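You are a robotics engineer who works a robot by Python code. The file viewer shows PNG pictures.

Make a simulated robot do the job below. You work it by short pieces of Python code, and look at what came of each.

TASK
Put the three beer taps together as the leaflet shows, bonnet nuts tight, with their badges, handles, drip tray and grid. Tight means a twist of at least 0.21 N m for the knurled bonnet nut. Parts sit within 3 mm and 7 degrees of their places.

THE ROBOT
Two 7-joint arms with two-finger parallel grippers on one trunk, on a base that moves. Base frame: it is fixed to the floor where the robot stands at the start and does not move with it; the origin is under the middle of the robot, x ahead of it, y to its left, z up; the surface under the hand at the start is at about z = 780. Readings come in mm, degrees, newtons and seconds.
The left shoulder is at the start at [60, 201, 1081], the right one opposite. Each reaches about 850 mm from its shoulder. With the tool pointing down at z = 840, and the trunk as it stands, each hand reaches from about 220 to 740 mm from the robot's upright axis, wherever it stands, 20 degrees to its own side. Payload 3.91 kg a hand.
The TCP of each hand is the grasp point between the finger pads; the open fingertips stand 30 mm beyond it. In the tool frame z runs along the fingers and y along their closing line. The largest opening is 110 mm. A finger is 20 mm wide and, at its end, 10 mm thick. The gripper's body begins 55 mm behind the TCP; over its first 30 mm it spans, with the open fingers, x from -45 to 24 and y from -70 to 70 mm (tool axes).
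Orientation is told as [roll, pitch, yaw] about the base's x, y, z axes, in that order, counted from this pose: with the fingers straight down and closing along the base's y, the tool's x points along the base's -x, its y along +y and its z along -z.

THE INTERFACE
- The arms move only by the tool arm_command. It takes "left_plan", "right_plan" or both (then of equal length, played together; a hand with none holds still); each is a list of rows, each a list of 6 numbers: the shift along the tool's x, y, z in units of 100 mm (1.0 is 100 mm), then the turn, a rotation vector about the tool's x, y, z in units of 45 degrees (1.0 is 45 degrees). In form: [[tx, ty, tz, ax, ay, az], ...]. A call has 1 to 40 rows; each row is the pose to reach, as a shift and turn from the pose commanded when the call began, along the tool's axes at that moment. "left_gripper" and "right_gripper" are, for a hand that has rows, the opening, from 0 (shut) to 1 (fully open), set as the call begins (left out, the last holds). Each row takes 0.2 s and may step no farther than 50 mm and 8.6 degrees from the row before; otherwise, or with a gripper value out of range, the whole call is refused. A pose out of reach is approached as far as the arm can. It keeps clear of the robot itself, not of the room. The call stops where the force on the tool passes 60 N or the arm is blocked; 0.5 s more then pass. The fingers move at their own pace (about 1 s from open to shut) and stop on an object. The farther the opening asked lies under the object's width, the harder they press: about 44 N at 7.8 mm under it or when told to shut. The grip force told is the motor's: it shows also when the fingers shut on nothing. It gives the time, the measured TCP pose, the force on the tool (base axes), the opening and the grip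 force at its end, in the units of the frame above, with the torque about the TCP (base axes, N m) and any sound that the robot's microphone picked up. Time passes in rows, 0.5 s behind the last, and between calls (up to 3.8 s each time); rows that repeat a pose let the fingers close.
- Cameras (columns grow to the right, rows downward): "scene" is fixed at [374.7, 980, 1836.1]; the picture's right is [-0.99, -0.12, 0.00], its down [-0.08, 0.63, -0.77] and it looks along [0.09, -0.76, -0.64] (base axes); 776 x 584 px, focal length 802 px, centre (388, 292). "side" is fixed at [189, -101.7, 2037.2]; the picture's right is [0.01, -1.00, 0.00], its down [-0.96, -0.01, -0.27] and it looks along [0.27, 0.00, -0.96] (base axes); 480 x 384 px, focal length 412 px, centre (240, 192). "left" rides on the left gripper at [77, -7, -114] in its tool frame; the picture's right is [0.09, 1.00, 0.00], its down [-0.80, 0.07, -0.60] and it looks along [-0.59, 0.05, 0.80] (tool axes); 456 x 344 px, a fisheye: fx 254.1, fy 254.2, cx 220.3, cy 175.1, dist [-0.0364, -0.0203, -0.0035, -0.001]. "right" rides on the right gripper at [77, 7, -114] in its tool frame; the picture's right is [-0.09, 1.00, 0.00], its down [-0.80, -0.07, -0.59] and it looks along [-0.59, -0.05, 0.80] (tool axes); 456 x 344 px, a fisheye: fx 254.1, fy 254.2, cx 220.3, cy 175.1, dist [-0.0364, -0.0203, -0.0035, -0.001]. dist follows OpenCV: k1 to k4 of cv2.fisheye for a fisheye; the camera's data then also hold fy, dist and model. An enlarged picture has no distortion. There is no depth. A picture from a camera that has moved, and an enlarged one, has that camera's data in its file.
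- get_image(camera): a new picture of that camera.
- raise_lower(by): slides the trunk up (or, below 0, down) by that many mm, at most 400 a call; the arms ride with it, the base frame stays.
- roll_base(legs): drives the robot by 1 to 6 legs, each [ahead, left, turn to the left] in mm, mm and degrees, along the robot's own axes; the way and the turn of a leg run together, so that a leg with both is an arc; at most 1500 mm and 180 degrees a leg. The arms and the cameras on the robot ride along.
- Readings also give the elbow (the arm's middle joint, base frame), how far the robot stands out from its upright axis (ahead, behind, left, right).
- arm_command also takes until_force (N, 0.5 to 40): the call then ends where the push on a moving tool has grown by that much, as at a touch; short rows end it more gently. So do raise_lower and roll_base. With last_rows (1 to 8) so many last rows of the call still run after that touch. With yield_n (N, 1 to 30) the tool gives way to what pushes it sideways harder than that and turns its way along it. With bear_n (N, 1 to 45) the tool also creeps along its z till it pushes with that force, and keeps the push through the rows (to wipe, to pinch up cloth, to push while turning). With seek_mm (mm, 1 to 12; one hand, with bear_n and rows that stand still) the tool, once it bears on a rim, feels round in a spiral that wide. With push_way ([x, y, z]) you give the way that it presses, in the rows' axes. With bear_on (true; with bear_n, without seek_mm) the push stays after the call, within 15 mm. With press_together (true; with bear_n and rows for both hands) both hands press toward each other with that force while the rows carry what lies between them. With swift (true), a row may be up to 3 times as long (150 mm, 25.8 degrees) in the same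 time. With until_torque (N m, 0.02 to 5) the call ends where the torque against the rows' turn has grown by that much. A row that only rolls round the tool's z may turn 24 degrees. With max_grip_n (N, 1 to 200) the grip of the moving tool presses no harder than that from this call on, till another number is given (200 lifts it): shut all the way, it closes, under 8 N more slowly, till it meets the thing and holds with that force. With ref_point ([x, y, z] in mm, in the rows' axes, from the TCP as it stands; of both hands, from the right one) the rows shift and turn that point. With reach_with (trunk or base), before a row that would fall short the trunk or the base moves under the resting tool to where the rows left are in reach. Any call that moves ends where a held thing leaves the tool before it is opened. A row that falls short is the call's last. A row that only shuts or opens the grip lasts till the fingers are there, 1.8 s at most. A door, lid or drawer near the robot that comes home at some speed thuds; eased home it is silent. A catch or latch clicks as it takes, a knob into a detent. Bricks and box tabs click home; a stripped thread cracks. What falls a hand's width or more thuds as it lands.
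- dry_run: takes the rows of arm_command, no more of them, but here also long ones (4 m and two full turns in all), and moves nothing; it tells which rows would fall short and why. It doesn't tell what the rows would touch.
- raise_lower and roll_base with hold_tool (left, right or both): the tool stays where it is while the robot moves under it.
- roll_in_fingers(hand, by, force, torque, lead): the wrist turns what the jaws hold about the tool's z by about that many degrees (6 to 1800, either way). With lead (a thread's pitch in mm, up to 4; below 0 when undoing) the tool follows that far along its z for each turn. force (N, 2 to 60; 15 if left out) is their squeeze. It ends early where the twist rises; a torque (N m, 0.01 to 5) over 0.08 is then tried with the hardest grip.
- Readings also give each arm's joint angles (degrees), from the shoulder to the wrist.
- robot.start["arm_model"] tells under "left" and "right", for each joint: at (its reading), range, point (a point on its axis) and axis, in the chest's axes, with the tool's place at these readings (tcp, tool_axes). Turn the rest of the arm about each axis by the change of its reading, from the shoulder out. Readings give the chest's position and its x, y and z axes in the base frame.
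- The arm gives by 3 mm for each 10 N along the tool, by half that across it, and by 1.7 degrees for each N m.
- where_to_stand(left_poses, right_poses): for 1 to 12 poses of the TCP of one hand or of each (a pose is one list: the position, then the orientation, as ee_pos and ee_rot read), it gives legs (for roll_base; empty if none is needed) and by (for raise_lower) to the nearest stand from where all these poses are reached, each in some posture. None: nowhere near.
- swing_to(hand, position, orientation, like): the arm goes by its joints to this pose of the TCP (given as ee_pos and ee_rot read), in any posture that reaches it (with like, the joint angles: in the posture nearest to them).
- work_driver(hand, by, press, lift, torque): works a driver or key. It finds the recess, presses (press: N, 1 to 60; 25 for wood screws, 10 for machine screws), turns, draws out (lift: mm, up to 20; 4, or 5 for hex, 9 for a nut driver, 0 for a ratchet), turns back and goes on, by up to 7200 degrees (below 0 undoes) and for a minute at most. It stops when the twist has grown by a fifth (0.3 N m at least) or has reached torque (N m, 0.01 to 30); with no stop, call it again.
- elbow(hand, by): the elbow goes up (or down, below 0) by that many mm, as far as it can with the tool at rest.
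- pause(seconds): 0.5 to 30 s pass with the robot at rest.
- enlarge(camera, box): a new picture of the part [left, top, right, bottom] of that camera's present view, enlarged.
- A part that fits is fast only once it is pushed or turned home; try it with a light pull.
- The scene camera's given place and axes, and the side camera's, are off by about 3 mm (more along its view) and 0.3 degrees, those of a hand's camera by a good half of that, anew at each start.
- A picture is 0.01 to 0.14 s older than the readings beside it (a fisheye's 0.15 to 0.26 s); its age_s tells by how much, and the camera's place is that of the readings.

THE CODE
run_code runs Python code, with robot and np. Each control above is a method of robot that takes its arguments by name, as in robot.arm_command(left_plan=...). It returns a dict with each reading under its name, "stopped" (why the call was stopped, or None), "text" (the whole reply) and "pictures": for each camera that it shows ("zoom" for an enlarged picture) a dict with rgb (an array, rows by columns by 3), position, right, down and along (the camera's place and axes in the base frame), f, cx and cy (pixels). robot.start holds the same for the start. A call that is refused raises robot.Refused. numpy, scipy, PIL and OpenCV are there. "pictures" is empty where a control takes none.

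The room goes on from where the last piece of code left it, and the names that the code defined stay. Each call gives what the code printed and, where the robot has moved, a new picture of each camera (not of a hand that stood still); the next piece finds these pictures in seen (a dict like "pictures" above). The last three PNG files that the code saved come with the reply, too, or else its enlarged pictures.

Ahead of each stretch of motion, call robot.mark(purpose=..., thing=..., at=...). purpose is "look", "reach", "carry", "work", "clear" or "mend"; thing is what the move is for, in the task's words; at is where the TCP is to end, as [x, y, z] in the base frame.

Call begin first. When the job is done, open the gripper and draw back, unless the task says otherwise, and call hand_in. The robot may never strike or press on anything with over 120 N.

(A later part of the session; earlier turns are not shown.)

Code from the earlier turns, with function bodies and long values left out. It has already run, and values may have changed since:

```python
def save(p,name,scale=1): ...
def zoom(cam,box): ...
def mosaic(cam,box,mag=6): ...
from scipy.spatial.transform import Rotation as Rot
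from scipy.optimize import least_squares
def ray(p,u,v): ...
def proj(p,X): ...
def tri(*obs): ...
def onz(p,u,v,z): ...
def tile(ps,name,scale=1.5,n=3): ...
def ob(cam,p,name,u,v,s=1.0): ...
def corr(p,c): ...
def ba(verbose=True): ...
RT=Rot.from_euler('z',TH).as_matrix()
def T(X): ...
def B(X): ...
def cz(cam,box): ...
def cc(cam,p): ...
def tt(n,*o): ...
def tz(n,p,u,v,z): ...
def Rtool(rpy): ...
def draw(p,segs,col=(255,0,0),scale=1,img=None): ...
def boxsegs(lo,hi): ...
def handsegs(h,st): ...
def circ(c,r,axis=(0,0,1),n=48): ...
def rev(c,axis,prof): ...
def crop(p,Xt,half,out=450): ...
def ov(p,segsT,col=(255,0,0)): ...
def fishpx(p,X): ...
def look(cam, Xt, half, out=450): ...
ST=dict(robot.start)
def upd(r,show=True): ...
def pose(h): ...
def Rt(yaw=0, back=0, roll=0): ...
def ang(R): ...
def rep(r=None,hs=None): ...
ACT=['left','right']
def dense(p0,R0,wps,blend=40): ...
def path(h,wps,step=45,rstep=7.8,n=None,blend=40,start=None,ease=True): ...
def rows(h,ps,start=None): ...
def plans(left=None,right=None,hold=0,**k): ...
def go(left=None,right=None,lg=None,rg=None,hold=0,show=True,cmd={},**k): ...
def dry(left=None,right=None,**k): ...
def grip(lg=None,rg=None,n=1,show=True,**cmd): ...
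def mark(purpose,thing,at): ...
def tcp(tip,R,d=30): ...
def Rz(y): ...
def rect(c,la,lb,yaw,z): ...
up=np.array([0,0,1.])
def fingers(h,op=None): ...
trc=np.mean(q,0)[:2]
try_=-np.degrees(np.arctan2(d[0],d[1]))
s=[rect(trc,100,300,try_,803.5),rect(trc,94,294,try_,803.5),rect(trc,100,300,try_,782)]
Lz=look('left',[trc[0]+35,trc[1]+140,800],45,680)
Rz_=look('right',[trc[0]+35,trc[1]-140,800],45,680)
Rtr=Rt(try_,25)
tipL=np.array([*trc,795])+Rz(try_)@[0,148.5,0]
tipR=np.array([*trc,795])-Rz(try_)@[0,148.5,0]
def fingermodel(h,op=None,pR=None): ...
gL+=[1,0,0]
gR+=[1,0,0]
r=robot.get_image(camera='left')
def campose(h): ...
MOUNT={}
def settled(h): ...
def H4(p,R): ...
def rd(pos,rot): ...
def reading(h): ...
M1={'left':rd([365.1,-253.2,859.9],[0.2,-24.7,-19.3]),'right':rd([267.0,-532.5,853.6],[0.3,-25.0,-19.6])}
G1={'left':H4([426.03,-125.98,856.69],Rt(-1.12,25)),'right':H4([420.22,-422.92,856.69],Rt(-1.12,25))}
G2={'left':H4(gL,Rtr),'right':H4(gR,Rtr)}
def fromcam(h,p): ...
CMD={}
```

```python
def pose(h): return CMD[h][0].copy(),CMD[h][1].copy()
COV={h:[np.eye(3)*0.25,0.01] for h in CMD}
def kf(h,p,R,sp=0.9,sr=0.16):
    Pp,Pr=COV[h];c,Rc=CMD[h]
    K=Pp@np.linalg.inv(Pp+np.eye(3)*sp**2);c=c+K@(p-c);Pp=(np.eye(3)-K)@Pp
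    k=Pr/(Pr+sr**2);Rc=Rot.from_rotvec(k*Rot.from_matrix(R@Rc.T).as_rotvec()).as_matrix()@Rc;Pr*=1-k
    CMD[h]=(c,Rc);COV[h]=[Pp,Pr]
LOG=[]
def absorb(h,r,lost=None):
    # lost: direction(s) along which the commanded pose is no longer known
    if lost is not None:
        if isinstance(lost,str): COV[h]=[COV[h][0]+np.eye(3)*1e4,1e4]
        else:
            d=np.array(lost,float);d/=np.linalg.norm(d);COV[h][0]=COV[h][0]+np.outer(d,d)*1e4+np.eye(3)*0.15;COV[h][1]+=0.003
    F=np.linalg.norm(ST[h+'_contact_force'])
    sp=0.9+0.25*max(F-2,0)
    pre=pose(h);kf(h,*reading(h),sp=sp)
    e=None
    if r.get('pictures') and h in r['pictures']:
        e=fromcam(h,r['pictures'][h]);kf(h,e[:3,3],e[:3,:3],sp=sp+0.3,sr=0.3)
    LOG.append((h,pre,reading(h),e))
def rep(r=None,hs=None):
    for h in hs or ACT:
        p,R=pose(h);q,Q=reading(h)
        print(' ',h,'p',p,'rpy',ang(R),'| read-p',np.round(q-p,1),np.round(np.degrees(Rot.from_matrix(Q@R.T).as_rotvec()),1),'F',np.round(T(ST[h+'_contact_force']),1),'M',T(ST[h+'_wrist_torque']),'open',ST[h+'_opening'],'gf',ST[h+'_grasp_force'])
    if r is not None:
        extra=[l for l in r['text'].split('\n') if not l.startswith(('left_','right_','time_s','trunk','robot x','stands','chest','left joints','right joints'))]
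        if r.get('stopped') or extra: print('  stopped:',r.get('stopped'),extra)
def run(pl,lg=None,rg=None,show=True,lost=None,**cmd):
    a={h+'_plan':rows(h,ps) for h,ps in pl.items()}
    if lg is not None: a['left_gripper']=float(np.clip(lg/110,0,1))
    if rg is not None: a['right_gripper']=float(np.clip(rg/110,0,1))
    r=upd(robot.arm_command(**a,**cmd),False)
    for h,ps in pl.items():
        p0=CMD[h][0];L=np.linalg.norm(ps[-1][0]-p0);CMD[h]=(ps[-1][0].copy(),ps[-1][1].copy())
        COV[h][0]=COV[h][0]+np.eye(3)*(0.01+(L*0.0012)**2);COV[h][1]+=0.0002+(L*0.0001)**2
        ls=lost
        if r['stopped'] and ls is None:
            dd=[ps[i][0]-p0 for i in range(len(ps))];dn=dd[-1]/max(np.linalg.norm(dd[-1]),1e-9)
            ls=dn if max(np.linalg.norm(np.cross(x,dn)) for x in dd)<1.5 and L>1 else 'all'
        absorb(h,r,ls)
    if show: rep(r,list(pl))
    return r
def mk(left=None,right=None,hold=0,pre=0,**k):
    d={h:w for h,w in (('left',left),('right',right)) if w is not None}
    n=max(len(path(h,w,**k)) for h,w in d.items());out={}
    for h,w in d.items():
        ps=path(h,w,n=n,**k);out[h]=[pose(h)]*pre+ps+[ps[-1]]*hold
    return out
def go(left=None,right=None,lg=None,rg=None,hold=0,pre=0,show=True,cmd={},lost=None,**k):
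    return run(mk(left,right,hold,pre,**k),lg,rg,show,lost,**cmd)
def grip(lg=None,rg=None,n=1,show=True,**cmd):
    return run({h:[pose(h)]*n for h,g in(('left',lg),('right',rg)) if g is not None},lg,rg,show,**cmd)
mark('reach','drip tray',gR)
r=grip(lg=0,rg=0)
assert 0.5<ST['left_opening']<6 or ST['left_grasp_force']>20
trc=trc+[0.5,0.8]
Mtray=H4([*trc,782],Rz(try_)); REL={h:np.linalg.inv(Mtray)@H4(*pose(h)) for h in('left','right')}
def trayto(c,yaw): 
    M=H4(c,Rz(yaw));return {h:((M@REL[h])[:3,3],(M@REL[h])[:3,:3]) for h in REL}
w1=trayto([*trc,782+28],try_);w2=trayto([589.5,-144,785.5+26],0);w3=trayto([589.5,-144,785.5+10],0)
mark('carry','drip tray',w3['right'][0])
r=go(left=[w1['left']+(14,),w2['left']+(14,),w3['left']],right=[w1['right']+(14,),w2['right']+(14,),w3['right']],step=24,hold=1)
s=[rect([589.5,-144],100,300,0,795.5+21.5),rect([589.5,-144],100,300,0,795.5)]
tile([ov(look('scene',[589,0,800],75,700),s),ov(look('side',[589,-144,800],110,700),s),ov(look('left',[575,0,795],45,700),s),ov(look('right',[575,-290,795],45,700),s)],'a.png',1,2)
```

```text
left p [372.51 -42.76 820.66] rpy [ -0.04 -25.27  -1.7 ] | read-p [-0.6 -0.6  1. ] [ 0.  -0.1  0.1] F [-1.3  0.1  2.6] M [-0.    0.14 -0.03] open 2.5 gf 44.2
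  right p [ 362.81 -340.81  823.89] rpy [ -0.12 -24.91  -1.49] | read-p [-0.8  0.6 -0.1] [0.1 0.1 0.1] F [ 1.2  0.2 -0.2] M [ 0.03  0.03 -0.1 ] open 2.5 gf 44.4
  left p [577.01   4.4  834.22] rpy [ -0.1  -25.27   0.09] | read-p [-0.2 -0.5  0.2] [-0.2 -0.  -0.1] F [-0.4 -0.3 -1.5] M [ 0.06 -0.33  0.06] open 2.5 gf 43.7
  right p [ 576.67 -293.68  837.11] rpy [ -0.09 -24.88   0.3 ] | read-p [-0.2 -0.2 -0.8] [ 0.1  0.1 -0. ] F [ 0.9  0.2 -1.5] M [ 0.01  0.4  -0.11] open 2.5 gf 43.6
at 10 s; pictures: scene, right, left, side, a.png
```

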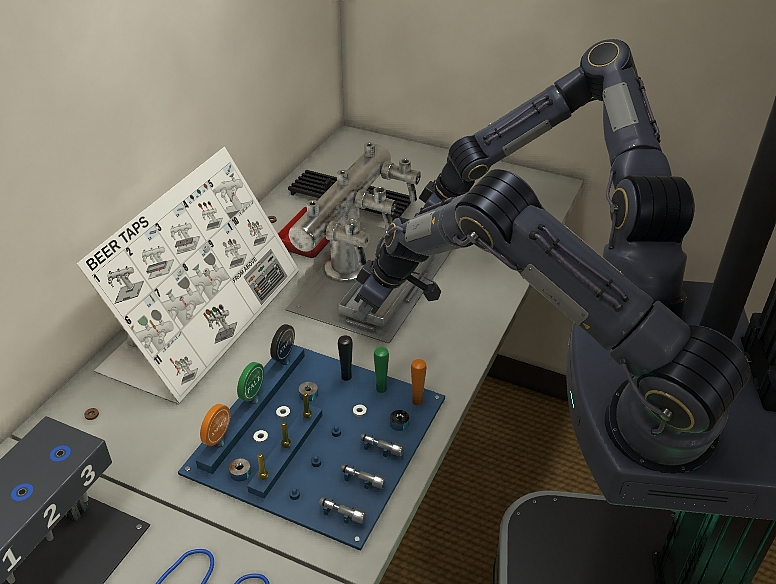

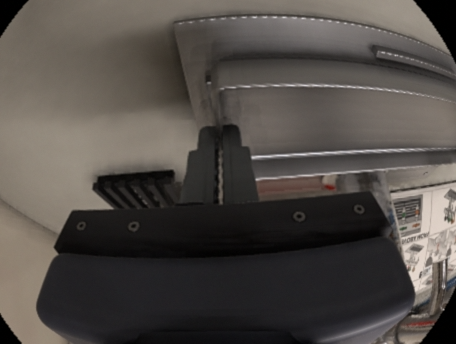

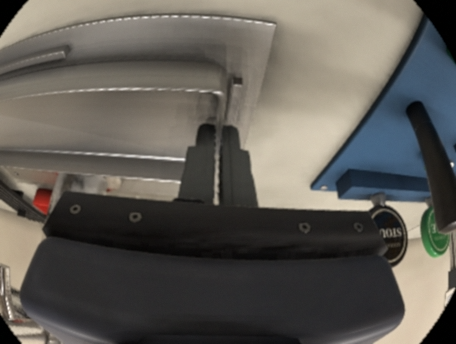

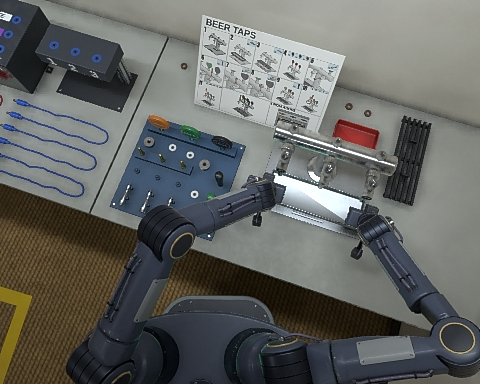

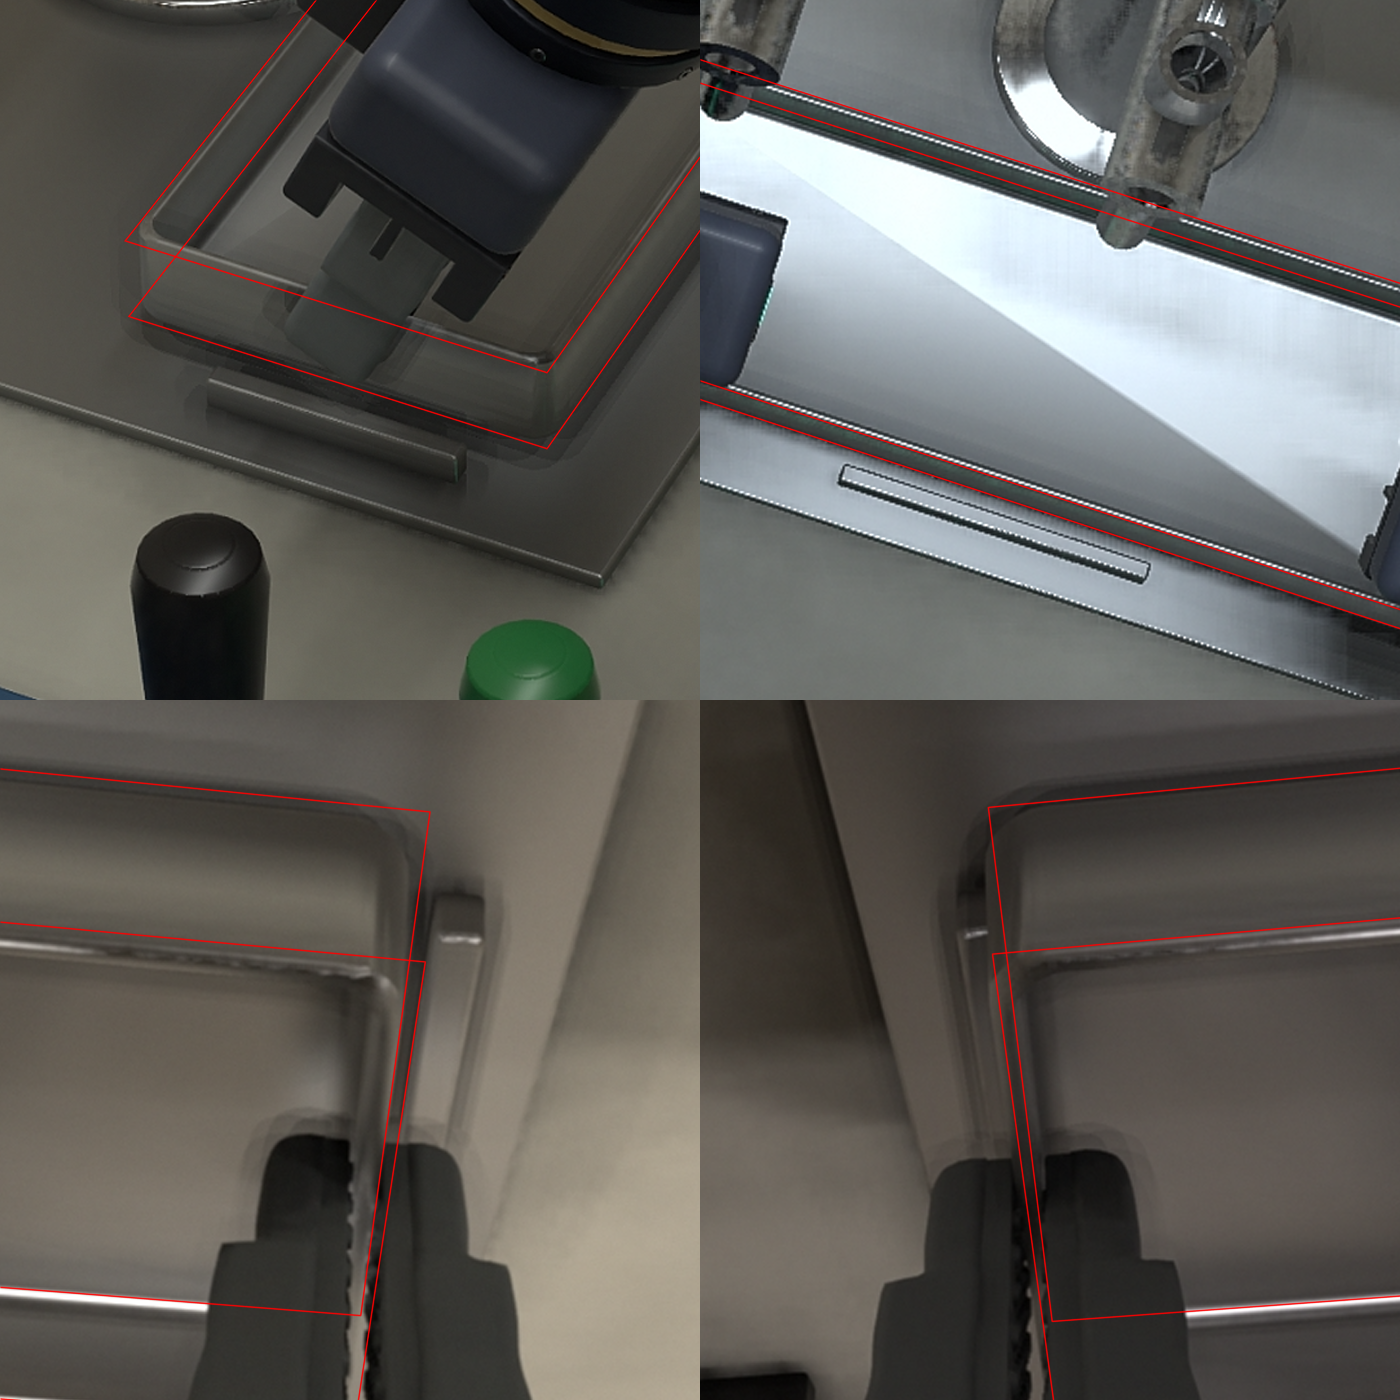

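```python
l=look('left',[575,0,795],45,700);r_=look('right',[575,-290,795],45,700)
tz('L tray edge',l,400,330,816);tz('L tray edge',l,387,430,816);tz('L rail in',l,438,240,792);tz('L rail out',l,483,243,792);tz('L rail out',l,460,420,792)
tz('R tray edge',r_,991-700,300,816);tz('R tray edge',r_,1010-700,445,816);tz('R rail out',r_,958-700,235,792);tz('R rail out',r_,977-700,400,792)
tile([l,r_],'a.png',1,2)
```

```text
L tray edge [549.48   4.58 816.  ]
L tray edge [565.02   4.67 816.  ]
L rail in [558.75   9.25 792.  ]
L rail out [558.56  14.58 792.  ]
L rail out [590.01  16.41 792.  ]
R tray edge [ 546.07 -294.85  816.  ]
R tray edge [ 568.09 -295.07  816.  ]
R rail out [ 558.2  -299.64  792.  ]
R rail out [ 586.36 -300.77  792.  ]
at 10 s; pictures: a.png
```

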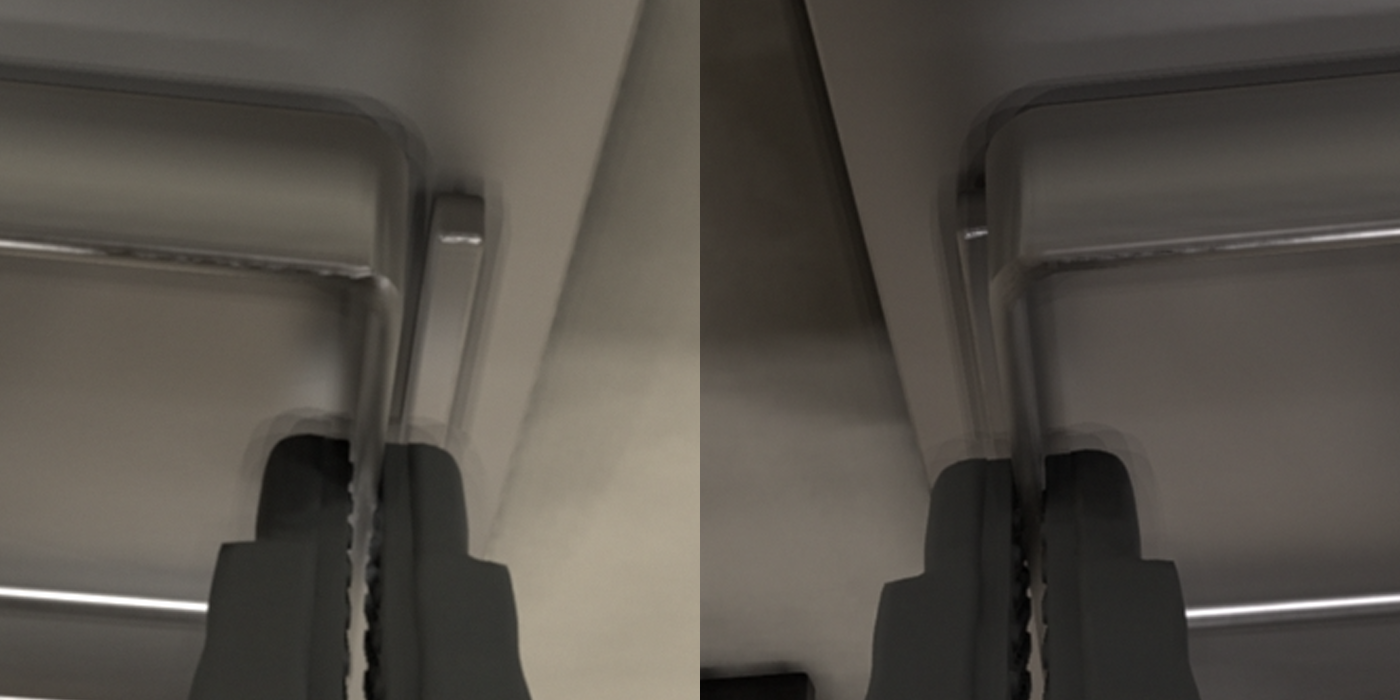

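```python
w=[trayto([589.5,-141.7,z],0) for z in(793.5,783.5)]
mark('carry','drip tray',w[1]['right'][0])
r=go(left=[w[0]['left']+(1,),w[1]['left']],right=[w[0]['right']+(1,),w[1]['right']],step=3,ease=False,cmd=dict(until_force=5),lost=[0,0,1])
s=[rect([589,-144],100,300,0,785.5+21.5),rect([589,-144],100,300,0,785.5)]
tile([ov(look('scene',[589,0,800],75,600),s),look('left',[575,0,795],45,600),look('right',[575,-290,795],45,600)],'a.png',1,3)
```

```text
left p [577.52   6.25 832.2 ] rpy [ -0.03 -25.22   0.03] | read-p [ 1.  -1.4  0. ] [ 0.   0.1 -0.2] F [-0.1 -0.4 -0.4] M [ 0.01 -0.24 -0.05] open 2.5 gf 44.7
  right p [ 576.71 -291.5   835.6 ] rpy [ -0.14 -25.04   0.24] | read-p [-0.1 -0.4  0. ] [-0.  -0.4 -0.2] F [-0.2  0.3  0.9] M [ 0.03  0.03 -0.14] open 2.5 gf 43.4
  stopped: stopped in row 4 (left hand): the force on the tool changed by as much as was asked; the commanded pose now lies on the row's line, as far along as the tool got ["stopped in row 4 (left hand): the force on the tool changed by as much as was asked; the commanded pose now lies on the row's line, as far along as the tool got"]
at 12 s; pictures: scene, side, a.png
```

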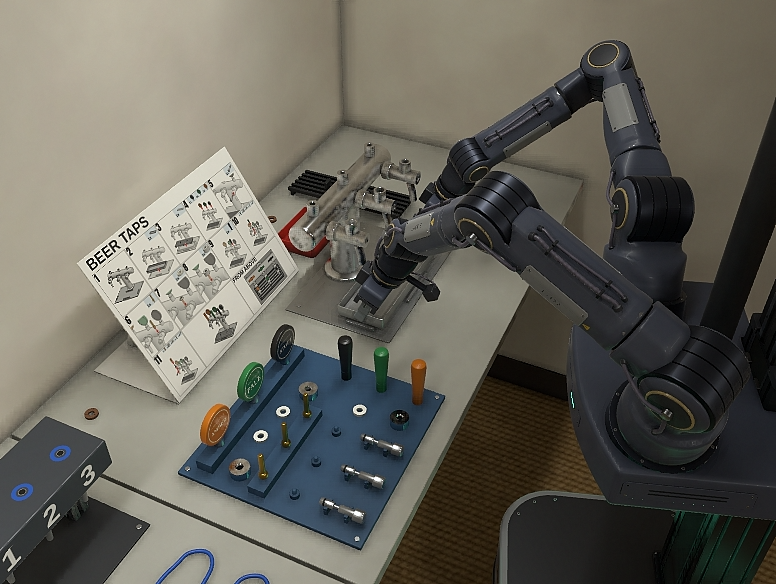

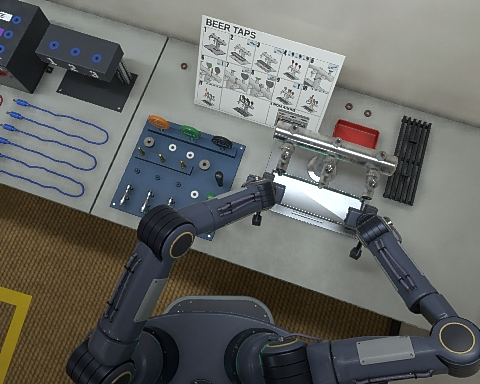

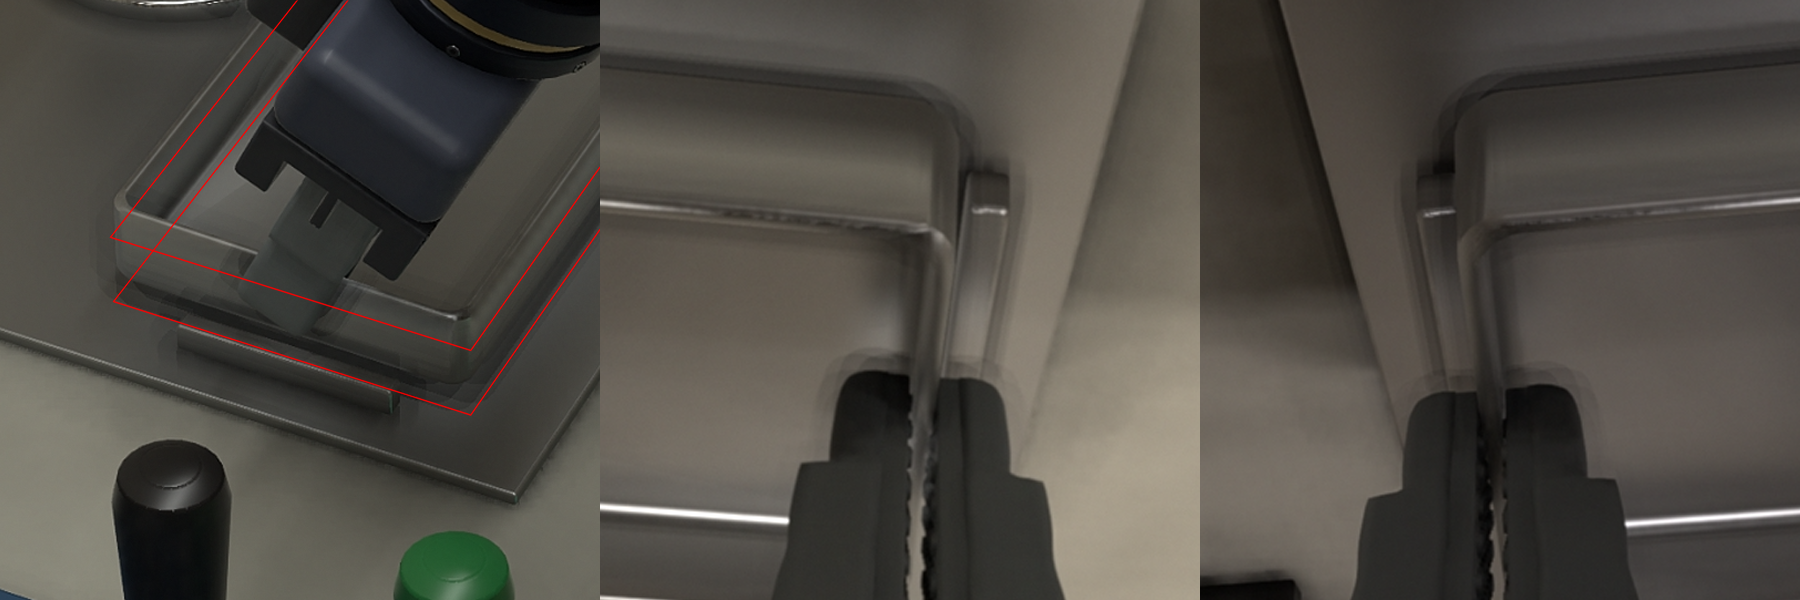

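```python
s=[rect([589,-144],100,300,0,793.5+21.5),rect([589,-144],100,300,0,793.5)]
pk=[rect([589,-144],104,304,0,792)]
ims=[]
for c,X,hf in[('scene',[635,-110,800],45),('side',[540,-144,795],65),('side',[635,-200,800],65),('right',[545,-210,795],50),('left',[545,-80,795],50),('scene',[545,-60,795],65)]:
    p=look(c,X,hf,600);ims.append(draw(p,[B(x) for x in pk],(0,255,0),img=ov(p,s)))
tile(ims,'a.png',1,3)
```

```text
at 12 s; pictures: a.png
```

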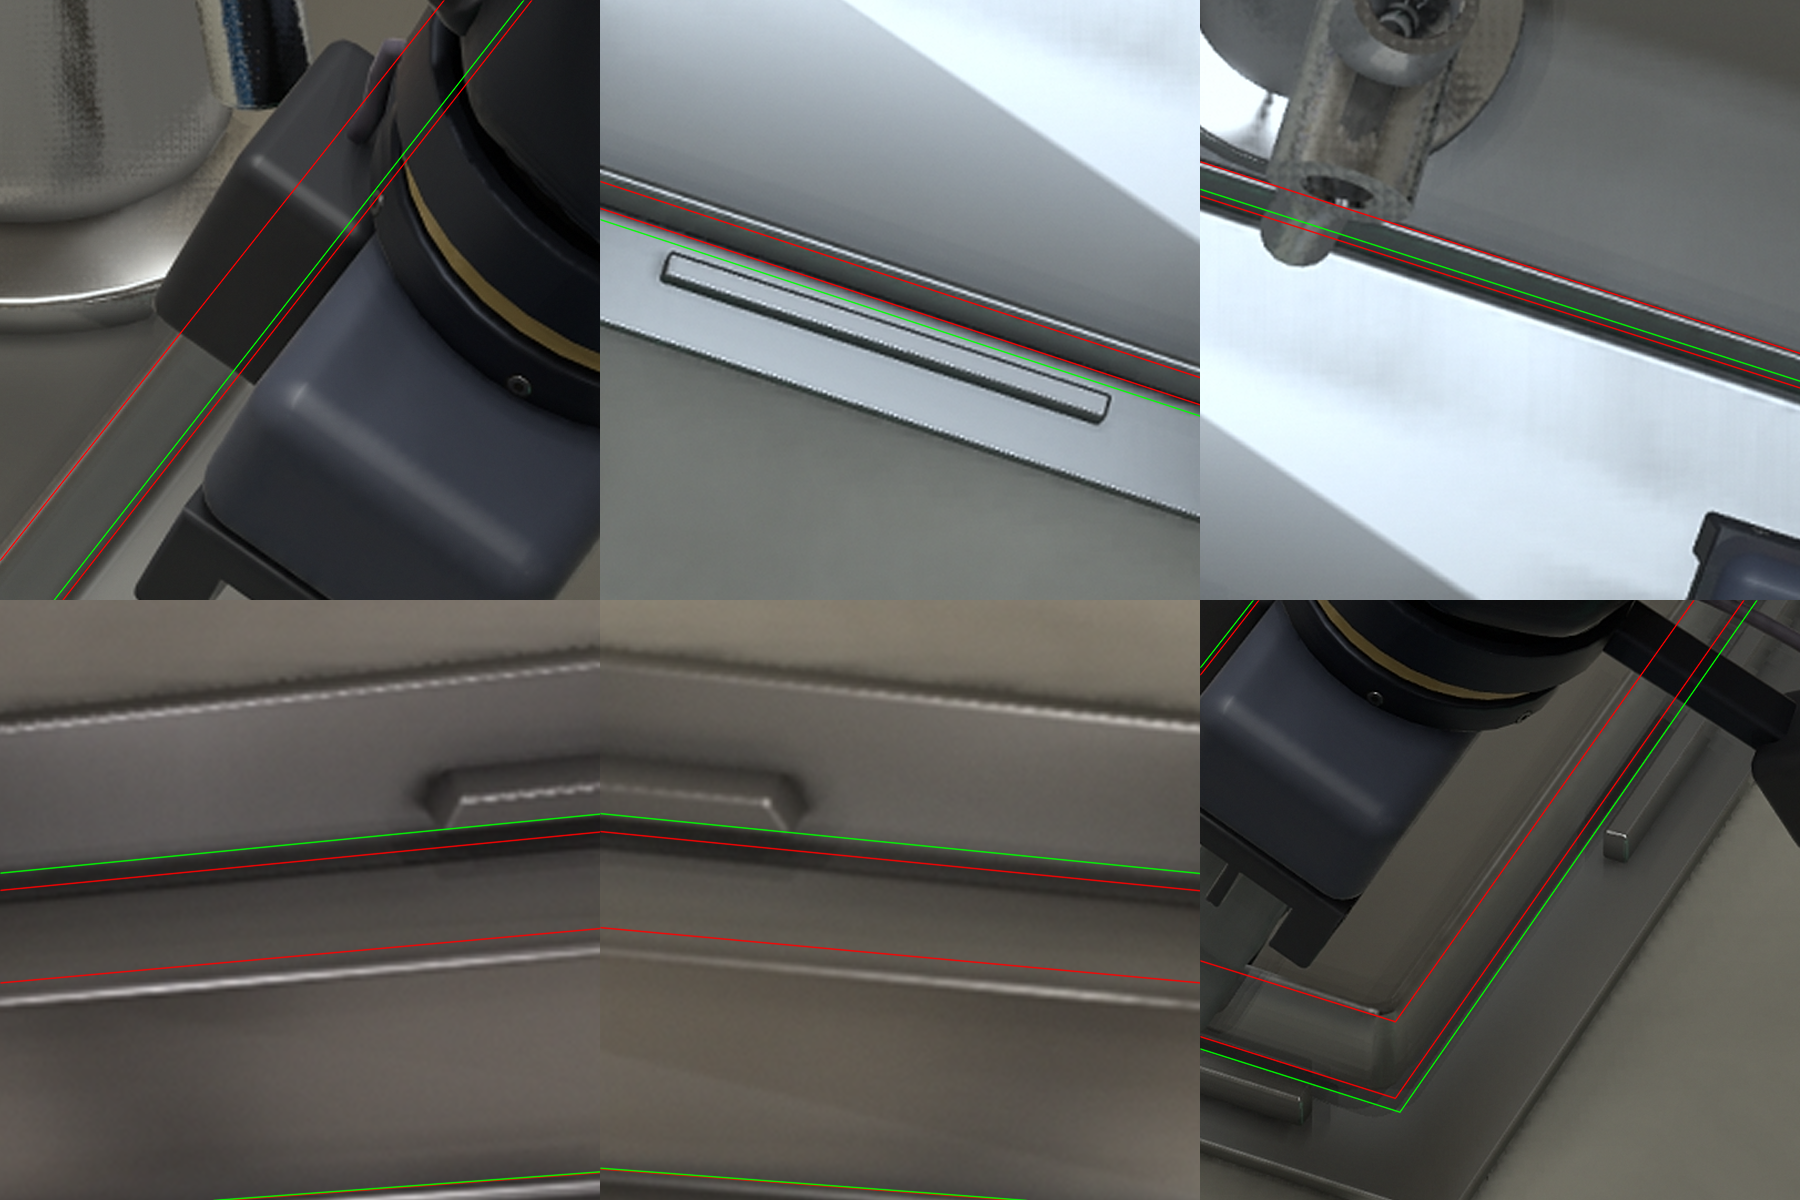

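```python
pl,pr=pose('left')[0],pose('right')[0]
d1=np.array([-2.2,0,0]);d2=np.array([-2.2,0,-11])
mark('carry','drip tray',pr+d2)
r=go(left=[(pl+d1,None,0.3),(pl+d2,)],right=[(pr+d1,None,0.3),(pr+d2,)],step=2.5,ease=False,cmd=dict(until_force=7),lost=[0,0,1])
s=[rect([587.3,-144],100,300,0,785.5+21.5),rect([587.3,-144],100,300,0,785.5)]
tile([ov(look('scene',[589,0,800],75,600),s),look('left',[575,0,795],45,600),look('right',[575,-290,795],45,600)],'a.png',1,3)
```

```text
left p [575.14   6.09 825.9 ] rpy [  0.01 -24.96   0.01] | read-p [-0.4 -0.4  0. ] [ 0.1  0.7 -0. ] F [ 0.9 -0.8 -2.1] M [ 0.02 -0.    0.  ] open 2.5 gf 44.7
  right p [ 574.71 -291.06  829.  ] rpy [ -0.13 -25.09   0.22] | read-p [0.4 0.9 0. ] [ 0.  -0.1 -0.1] F [1.1 1.4 0.5] M [ 0.04  0.16 -0.08] open 2.5 gf 44.6
  stopped: stopped in row 6 (right hand): the force on the tool changed by as much as was asked; the commanded pose now lies on the row's line, as far along as the tool got ["stopped in row 6 (right hand): the force on the tool changed by as much as was asked; the commanded pose now lies on the row's line, as far along as the tool got"]
at 14 s; pictures: scene, right, left, side, a.png
```

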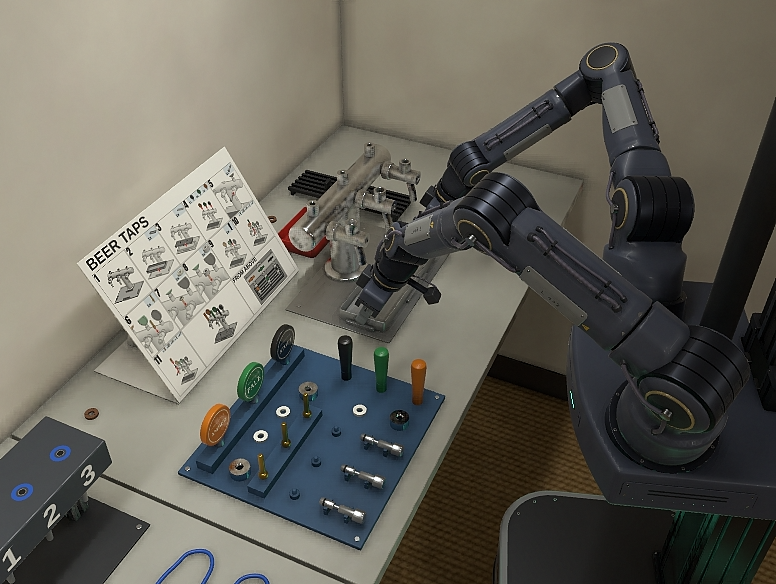

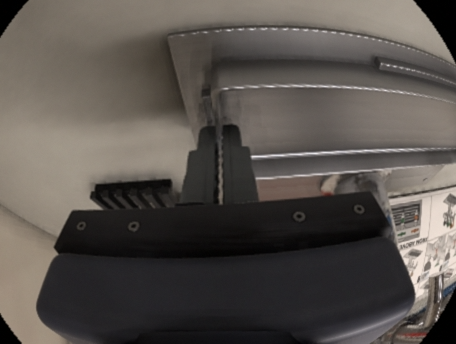

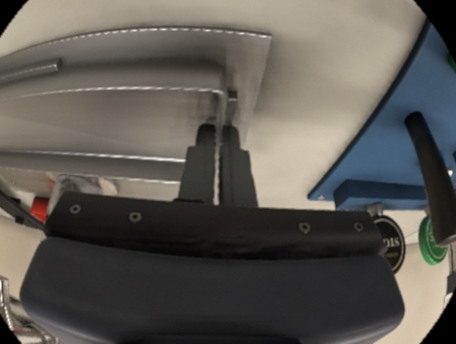

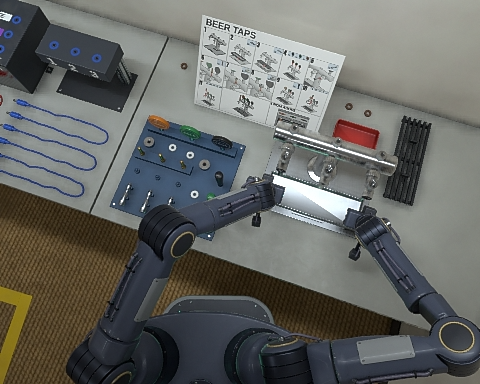

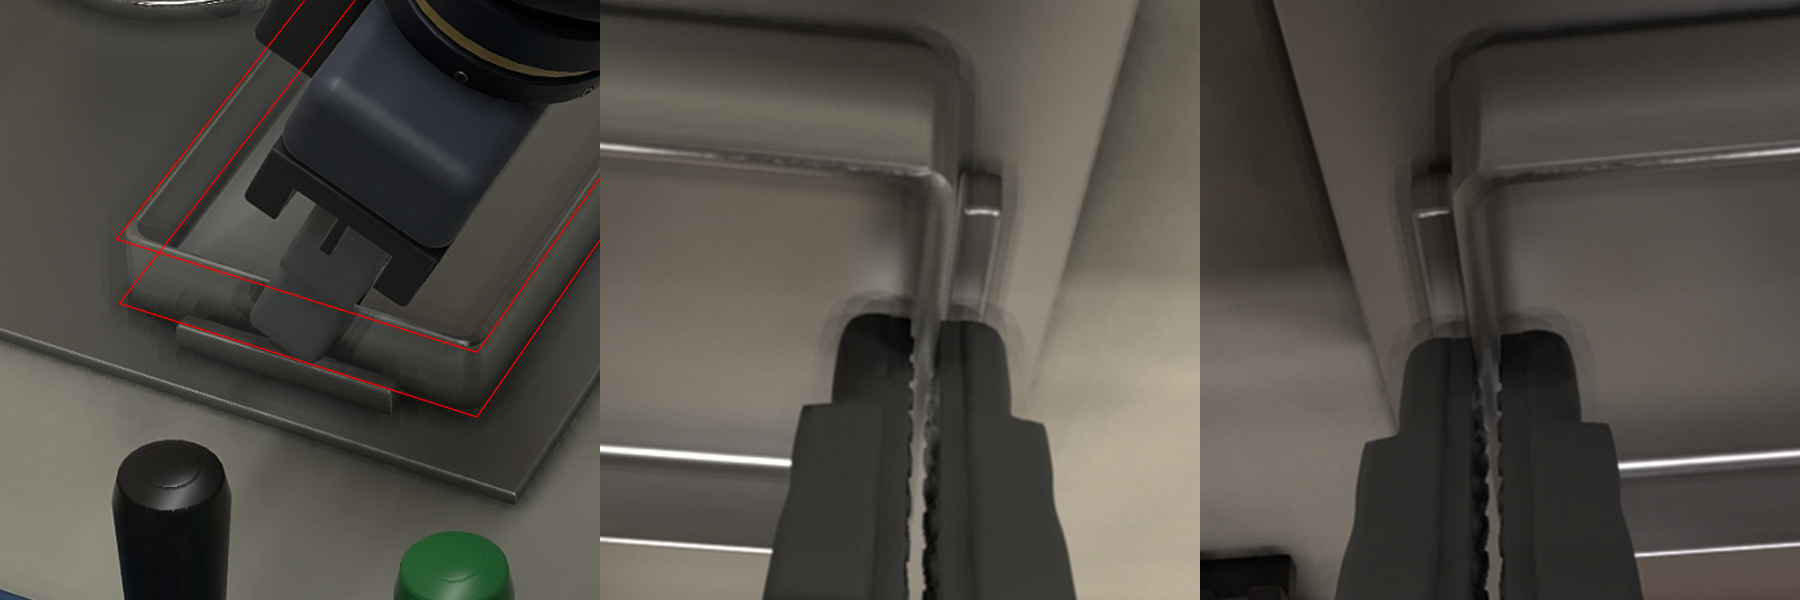

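```python
pl,pr=pose('left')[0],pose('right')[0]
wl=[(pl+[-14,0,35],None,15),(pl+[-70,10,150],None,60),(np.array([300,400,1020.]),Rt(18,0))]
wr=[(pr+[-14,0,35],None,15),(pr+[-70,10,150],None,60),(np.array([490,-150,1020.]),Rt(60,15))]
dry(left=wl,right=wr)
mark('clear','drip tray',wr[-1][0])
r=go(left=wl,right=wr,lg=22,rg=26,pre=3)
print(ST['left_elbow'],ST['right_elbow'],ST['stands out'],ST['left_joint angles'],ST['right_joint angles'],ST['trunk travel left (down, up)'],ST['robot x, y, heading'])
s=[rect([587.3,-144],100,300,0,785.5+21.5),rect([587.3,-144],94,294,0,785.5+21.5)]
tile([ov(look('scene',[589,-20,800],90,700),s),ov(look('scene',[589,-250,800],90,700),s)],'a.png',1,3)
```

```text
15 rows: every row is in reach
  left p [ 299.48  400.   1017.09] rpy [-0.11 -0.06 18.04] | read-p [-0.6  0.  -1.7] [-0.2 -0.2  0.1] F [ 0.8 -0.2  0.4] M [-0.03 -0.02  0.01] open 21.6 gf 0.0
  right p [ 490.2  -150.11 1019.58] rpy [  0.02 -15.07  59.99] | read-p [ 0.4 -0.2 -0.4] [ 0.2 -0.1 -0. ] F [-0.1  0.2 -0.4] M [-0.05  0.02 -0.04] open 25.4 gf 0.0
[143.8, 325.2, 1382.9] [111.8, -490.5, 1249.7] [464.0, 287.0, 389.0, 572.0] [8.5, 14.3, 3.4, 107.7, -24.3, 58.3, 7.7] [-103.6, -40.6, -89.9, 110.8, -57.2, 69.3, -11.7] [-525.0, 65.0] [3.0, -2.0, -0.0]
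at 19 s; pictures: scene, right, left, side, a.png
```

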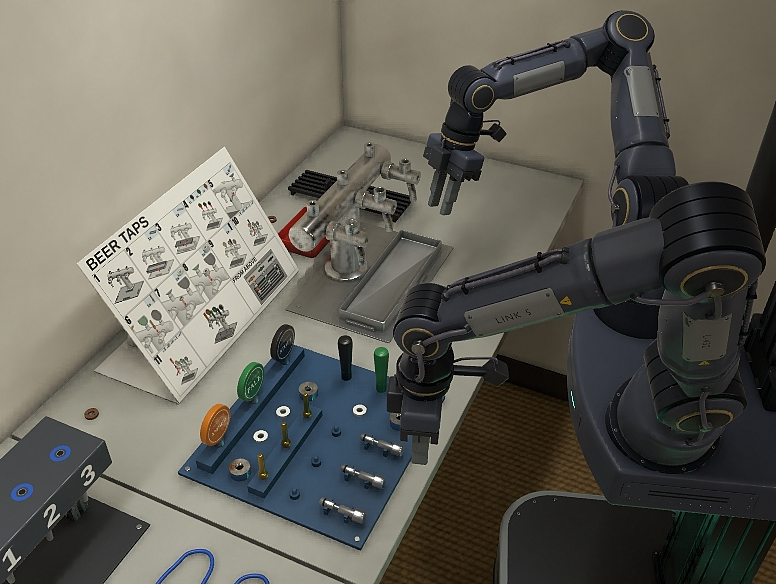

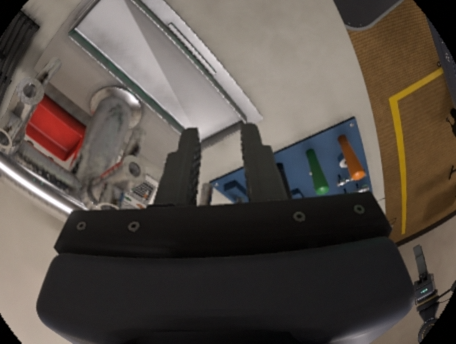

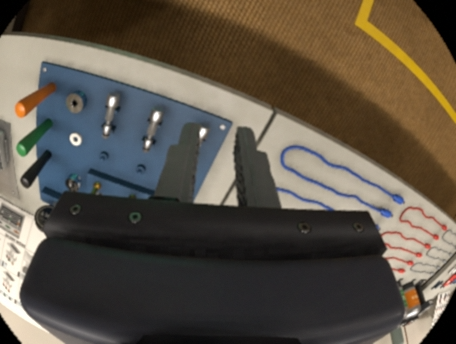

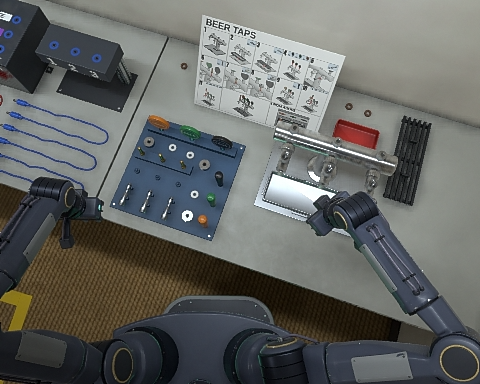

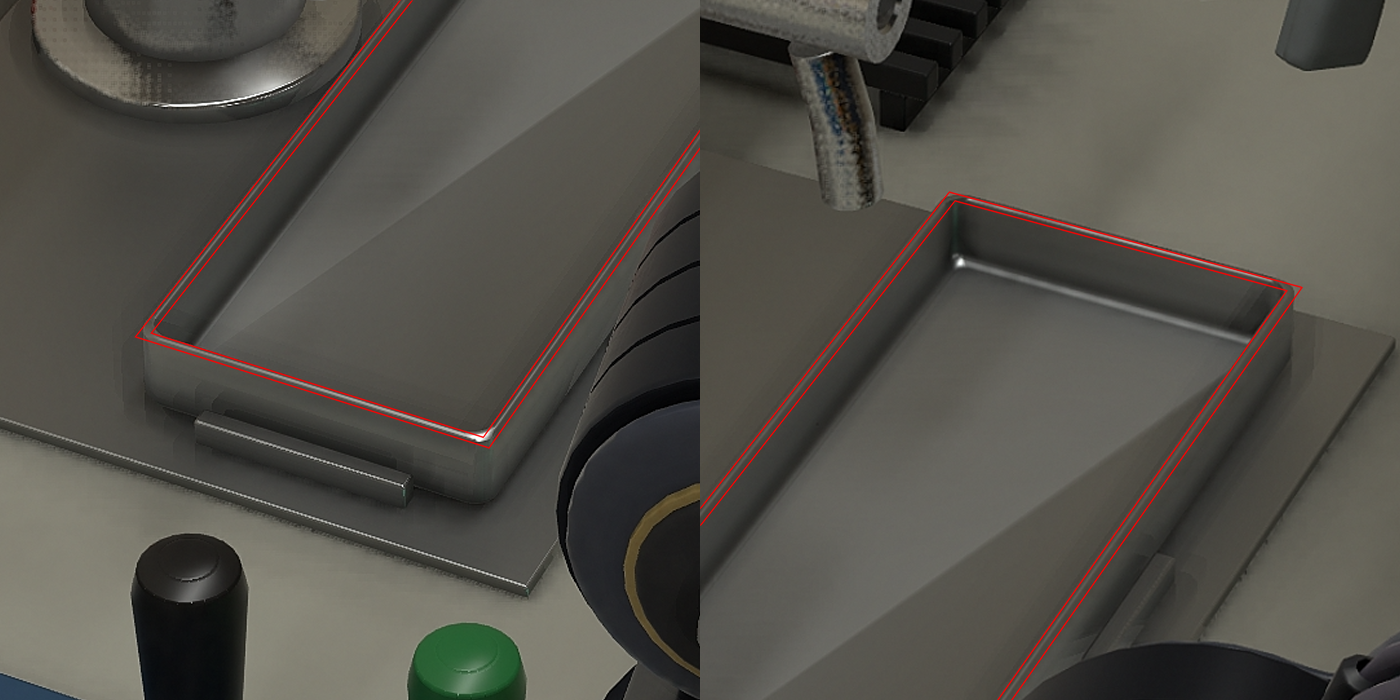

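```python
mark('reach','grid',pose('right')[0]+up*55)
r=upd(robot.elbow(hand='right',by=130),False);absorb('right',r);rep(r,['right'])
print(ST['right_elbow'],ST['stands out'],ST['right_joint angles'])
r=upd(robot.raise_lower(by=55),False)
for h in CMD:
    CMD[h]=(CMD[h][0]+up*55,CMD[h][1]);COV[h][0]+=np.eye(3)*1.0;absorb(h,r)
rep(r);print(ST['right_elbow'],ST['stands out'],ST['chest position'],ST['trunk travel left (down, up)'])
```

```text
right p [ 490.35 -150.13 1019.38] rpy [  0.04 -15.1   59.98] | read-p [ 0.5 -0.1 -0.4] [ 0.1 -0.  -0. ] F [-0.4  0.8  0.3] M [ 0.01 -0.01  0.01] open 25.4 gf 0.0
[109.1, -377.7, 1366.2] [464.0, 287.0, 390.0, 449.0] [-124.4, -14.3, -130.8, 110.6, -24.7, 49.7, -37.8]
  left p [ 299.14  400.48 1070.99] rpy [-0.18 -0.07 18.07] | read-p [-0.2  0.3 -0.6] [-0.2 -0.1  0.1] F [0.4 0.4 0.3] M [ 0.01  0.01 -0.01] open 21.6 gf 0.1
  right p [ 490.07 -149.84 1074.57] rpy [  0.06 -15.08  59.98] | read-p [-0.2  0.2  0.1] [-0.   0.2  0. ] F [ 0.1 -0.2  0.2] M [ 0.01  0.01 -0.02] open 25.4 gf 0.1
[107.1, -380.8, 1420.0] [464.0, 287.0, 392.0, 450.0] [1.3, -0.6, 1136.6] [-580.0, 10.0]
at 22 s; pictures: scene, right, left, side
```

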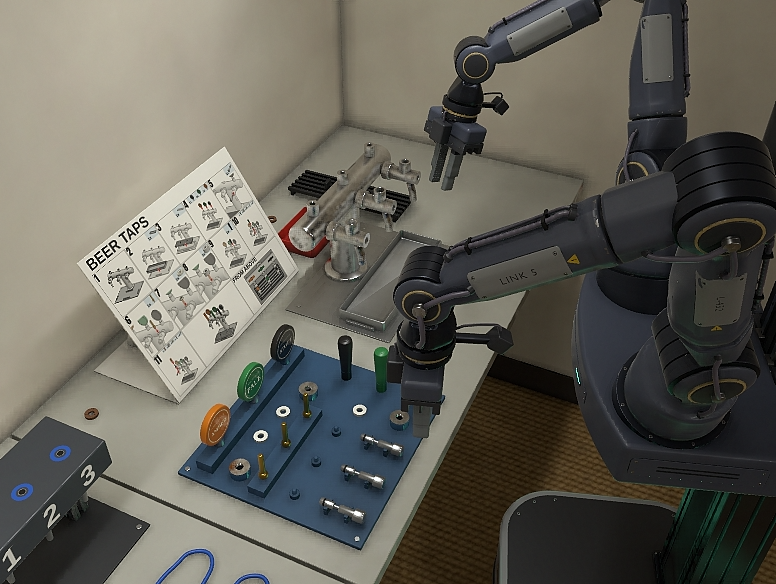

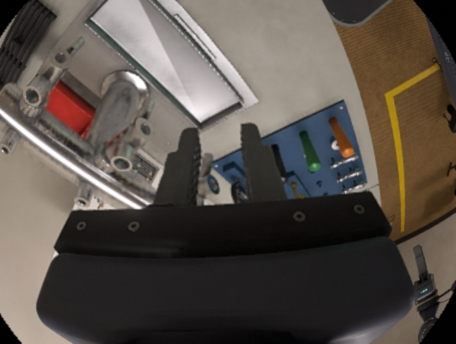

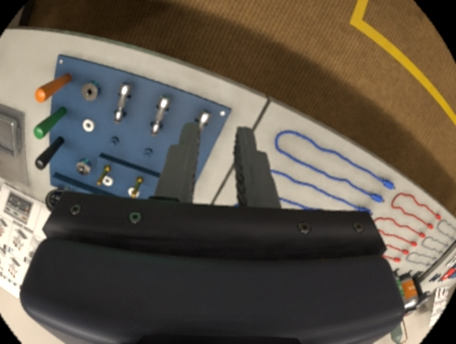

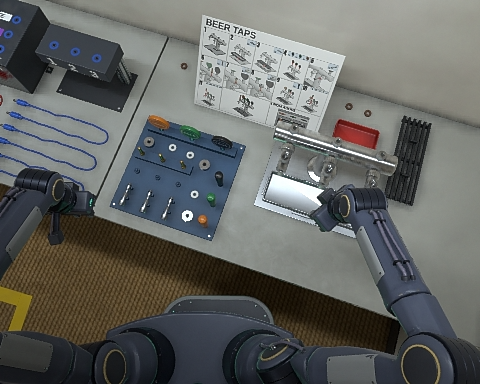

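```python
tgt=B([135,-150,0]);d=tgt-[3,-2,0];leg=Rz(18.15/2)@d/np.sinc(18.15/360);print(leg)
M=H4(T(tgt),np.eye(3))@np.linalg.inv(H4(T([3,-2,0]),Rz(18.15)))
pred={h:M@H4(*pose(h)) for h in CMD};print({h:pred[h][:3,3] for h in pred})
mark('reach','grid',pred['right'][:3,3])
r=upd(robot.roll_base(legs=[[float(leg[0]),float(leg[1]),-18.15]]),False)
for h in CMD: absorb(h,r,'all')
rep(r);print(ST['robot x, y, heading'],T([*ST['robot x, y, heading'][:2],0]),ST['stands out'],ST['chest position'],ST['chest axes'])
AM=robot.start['arm_model']
def fk(h,q):
    m=AM[h];M=np.eye(4);pts=[]
    for i in range(7):
        a=np.array(m['axis'][i]);a/=np.linalg.norm(a);p=np.array(m['point'][i]);pts.append(M[:3,:3]@p+M[:3,3])
        R=Rot.from_rotvec(a*np.radians(q[i]-m['at'][i])).as_matrix();M=M@H4(p-R@p,R)
    C=H4(T(ST['chest position']),RT.T@np.array(ST['chest axes']).T)
    E=C@M@H4(m['tcp'],np.array(m['tool_axes']).T)
    return E,np.array(pts)@C[:3,:3].T+C[:3,3]
def ik(h,p,R,q0,w=0.02):
    lo,hi=np.array(AM[h]['range']).T
    def f(q):
        E,_=fk(h,q);return np.concatenate([E[:3,3]-p,np.degrees(Rot.from_matrix(E[:3,:3]@R.T).as_rotvec())*3,w*(q-q0)])
    s=least_squares(f,np.clip(q0,lo+1,hi-1),bounds=(lo,hi));return s.x,np.linalg.norm(s.fun[:6]),fk(h,s.x)[1][3]
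print(fk('right',ST['right_joint angles'])[0][:3,3])
Rg=Rt(89.7,30)
for q0 in ([-20,30,-10,60,-10,80,0],ST['right_joint angles']):
    q=np.array(q0,float)
    for p,R in[([753,-404,880],Rg),([753,-404,834],Rg),([560,-420,880],Rt(60,30)),([470,-250,880],Rt(15,30)),([480,-84,870],Rt(0,30)),([575,-84,840],Rt(0,30))]:
        q,e,el=ik('right',np.array(p,float),R,q);print(np.round(q),round(e,1),np.round(el))
```

```text
[ 106.82 -168.62    0.  ]
{'left': array([ 541.  ,  139.37, 1070.99]), 'right': array([ 551.02, -443.04, 1074.57])}
  left p [ 538.06  142.53 1071.  ] rpy [-0.2  -0.1   0.15] | read-p [ 0. -0.  0.] [-0. -0. -0.] F [-0.   0.1 -0.1] M [-0.02  0.    0.  ] open 21.6 gf 0.1
  right p [ 550.26 -440.69 1076.1 ] rpy [  0.1  -15.1   41.95] | read-p [ 0. -0.  0.] [ 0.  0. -0.] F [ 0.2  0.4 -0.1] M [ 0.01 -0.01  0.  ] open 25.4 gf 0.1
[81.8, -180.8, -17.9] [ 134.05 -146.32    0.  ] [463.0, 287.0, 394.0, 447.0] [79.8, -181.3, 1136.3] [[0.9508, -0.3099, -0.0008], [0.3099, 0.9508, -0.0009], [0.0011, 0.0006, 1.0]]
[ 548.33 -441.33 1076.63]
[  25.   69.   18.   50.   -8.   65. -104.] 0.0 [ 478. -514. 1206.]
[  26.   75.   18.   47.   -8.   63. -106.] 0.0 [ 485. -511. 1173.]
[ 43.  42.  18. 112.   4.  18. -97.] 0.0 [ 356. -580. 1320.]
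[ 14.  59.  26. 143.  35. -58. -55.] 0.0 [ 472. -475. 1277.]
[-13.  79.  38. 118.  64. -74. -46.] 0.0 [ 514. -301. 1225.]
[ -8.  80.  34. 103.  62. -63. -61.] 0.0 [ 521. -327. 1206.]
[-129.  -84. -104.   67.  -69.   69.  -78.] 34.4 [ 403. -606. 1081.]
[-129.  -84. -112.   66.  -65.   61.  -81.] 39.2 [ 403. -606. 1081.]
[-105.  -64. -116.  112.  -74.   42.  -36.] 0.0 [ 272. -675. 1174.]
[-129.  -84. -123.  143. -142.   78.   84.] 13.0 [ 403. -606. 1081.]
[-129.  -84. -125.  137. -144.   51.   94.] 142.8 [ 403. -606. 1081.]
[-129.  -84. -125.  125. -142.   42.   87.] 153.4 [ 403. -606. 1081.]
at 23 s; pictures: scene, right, left, side
```

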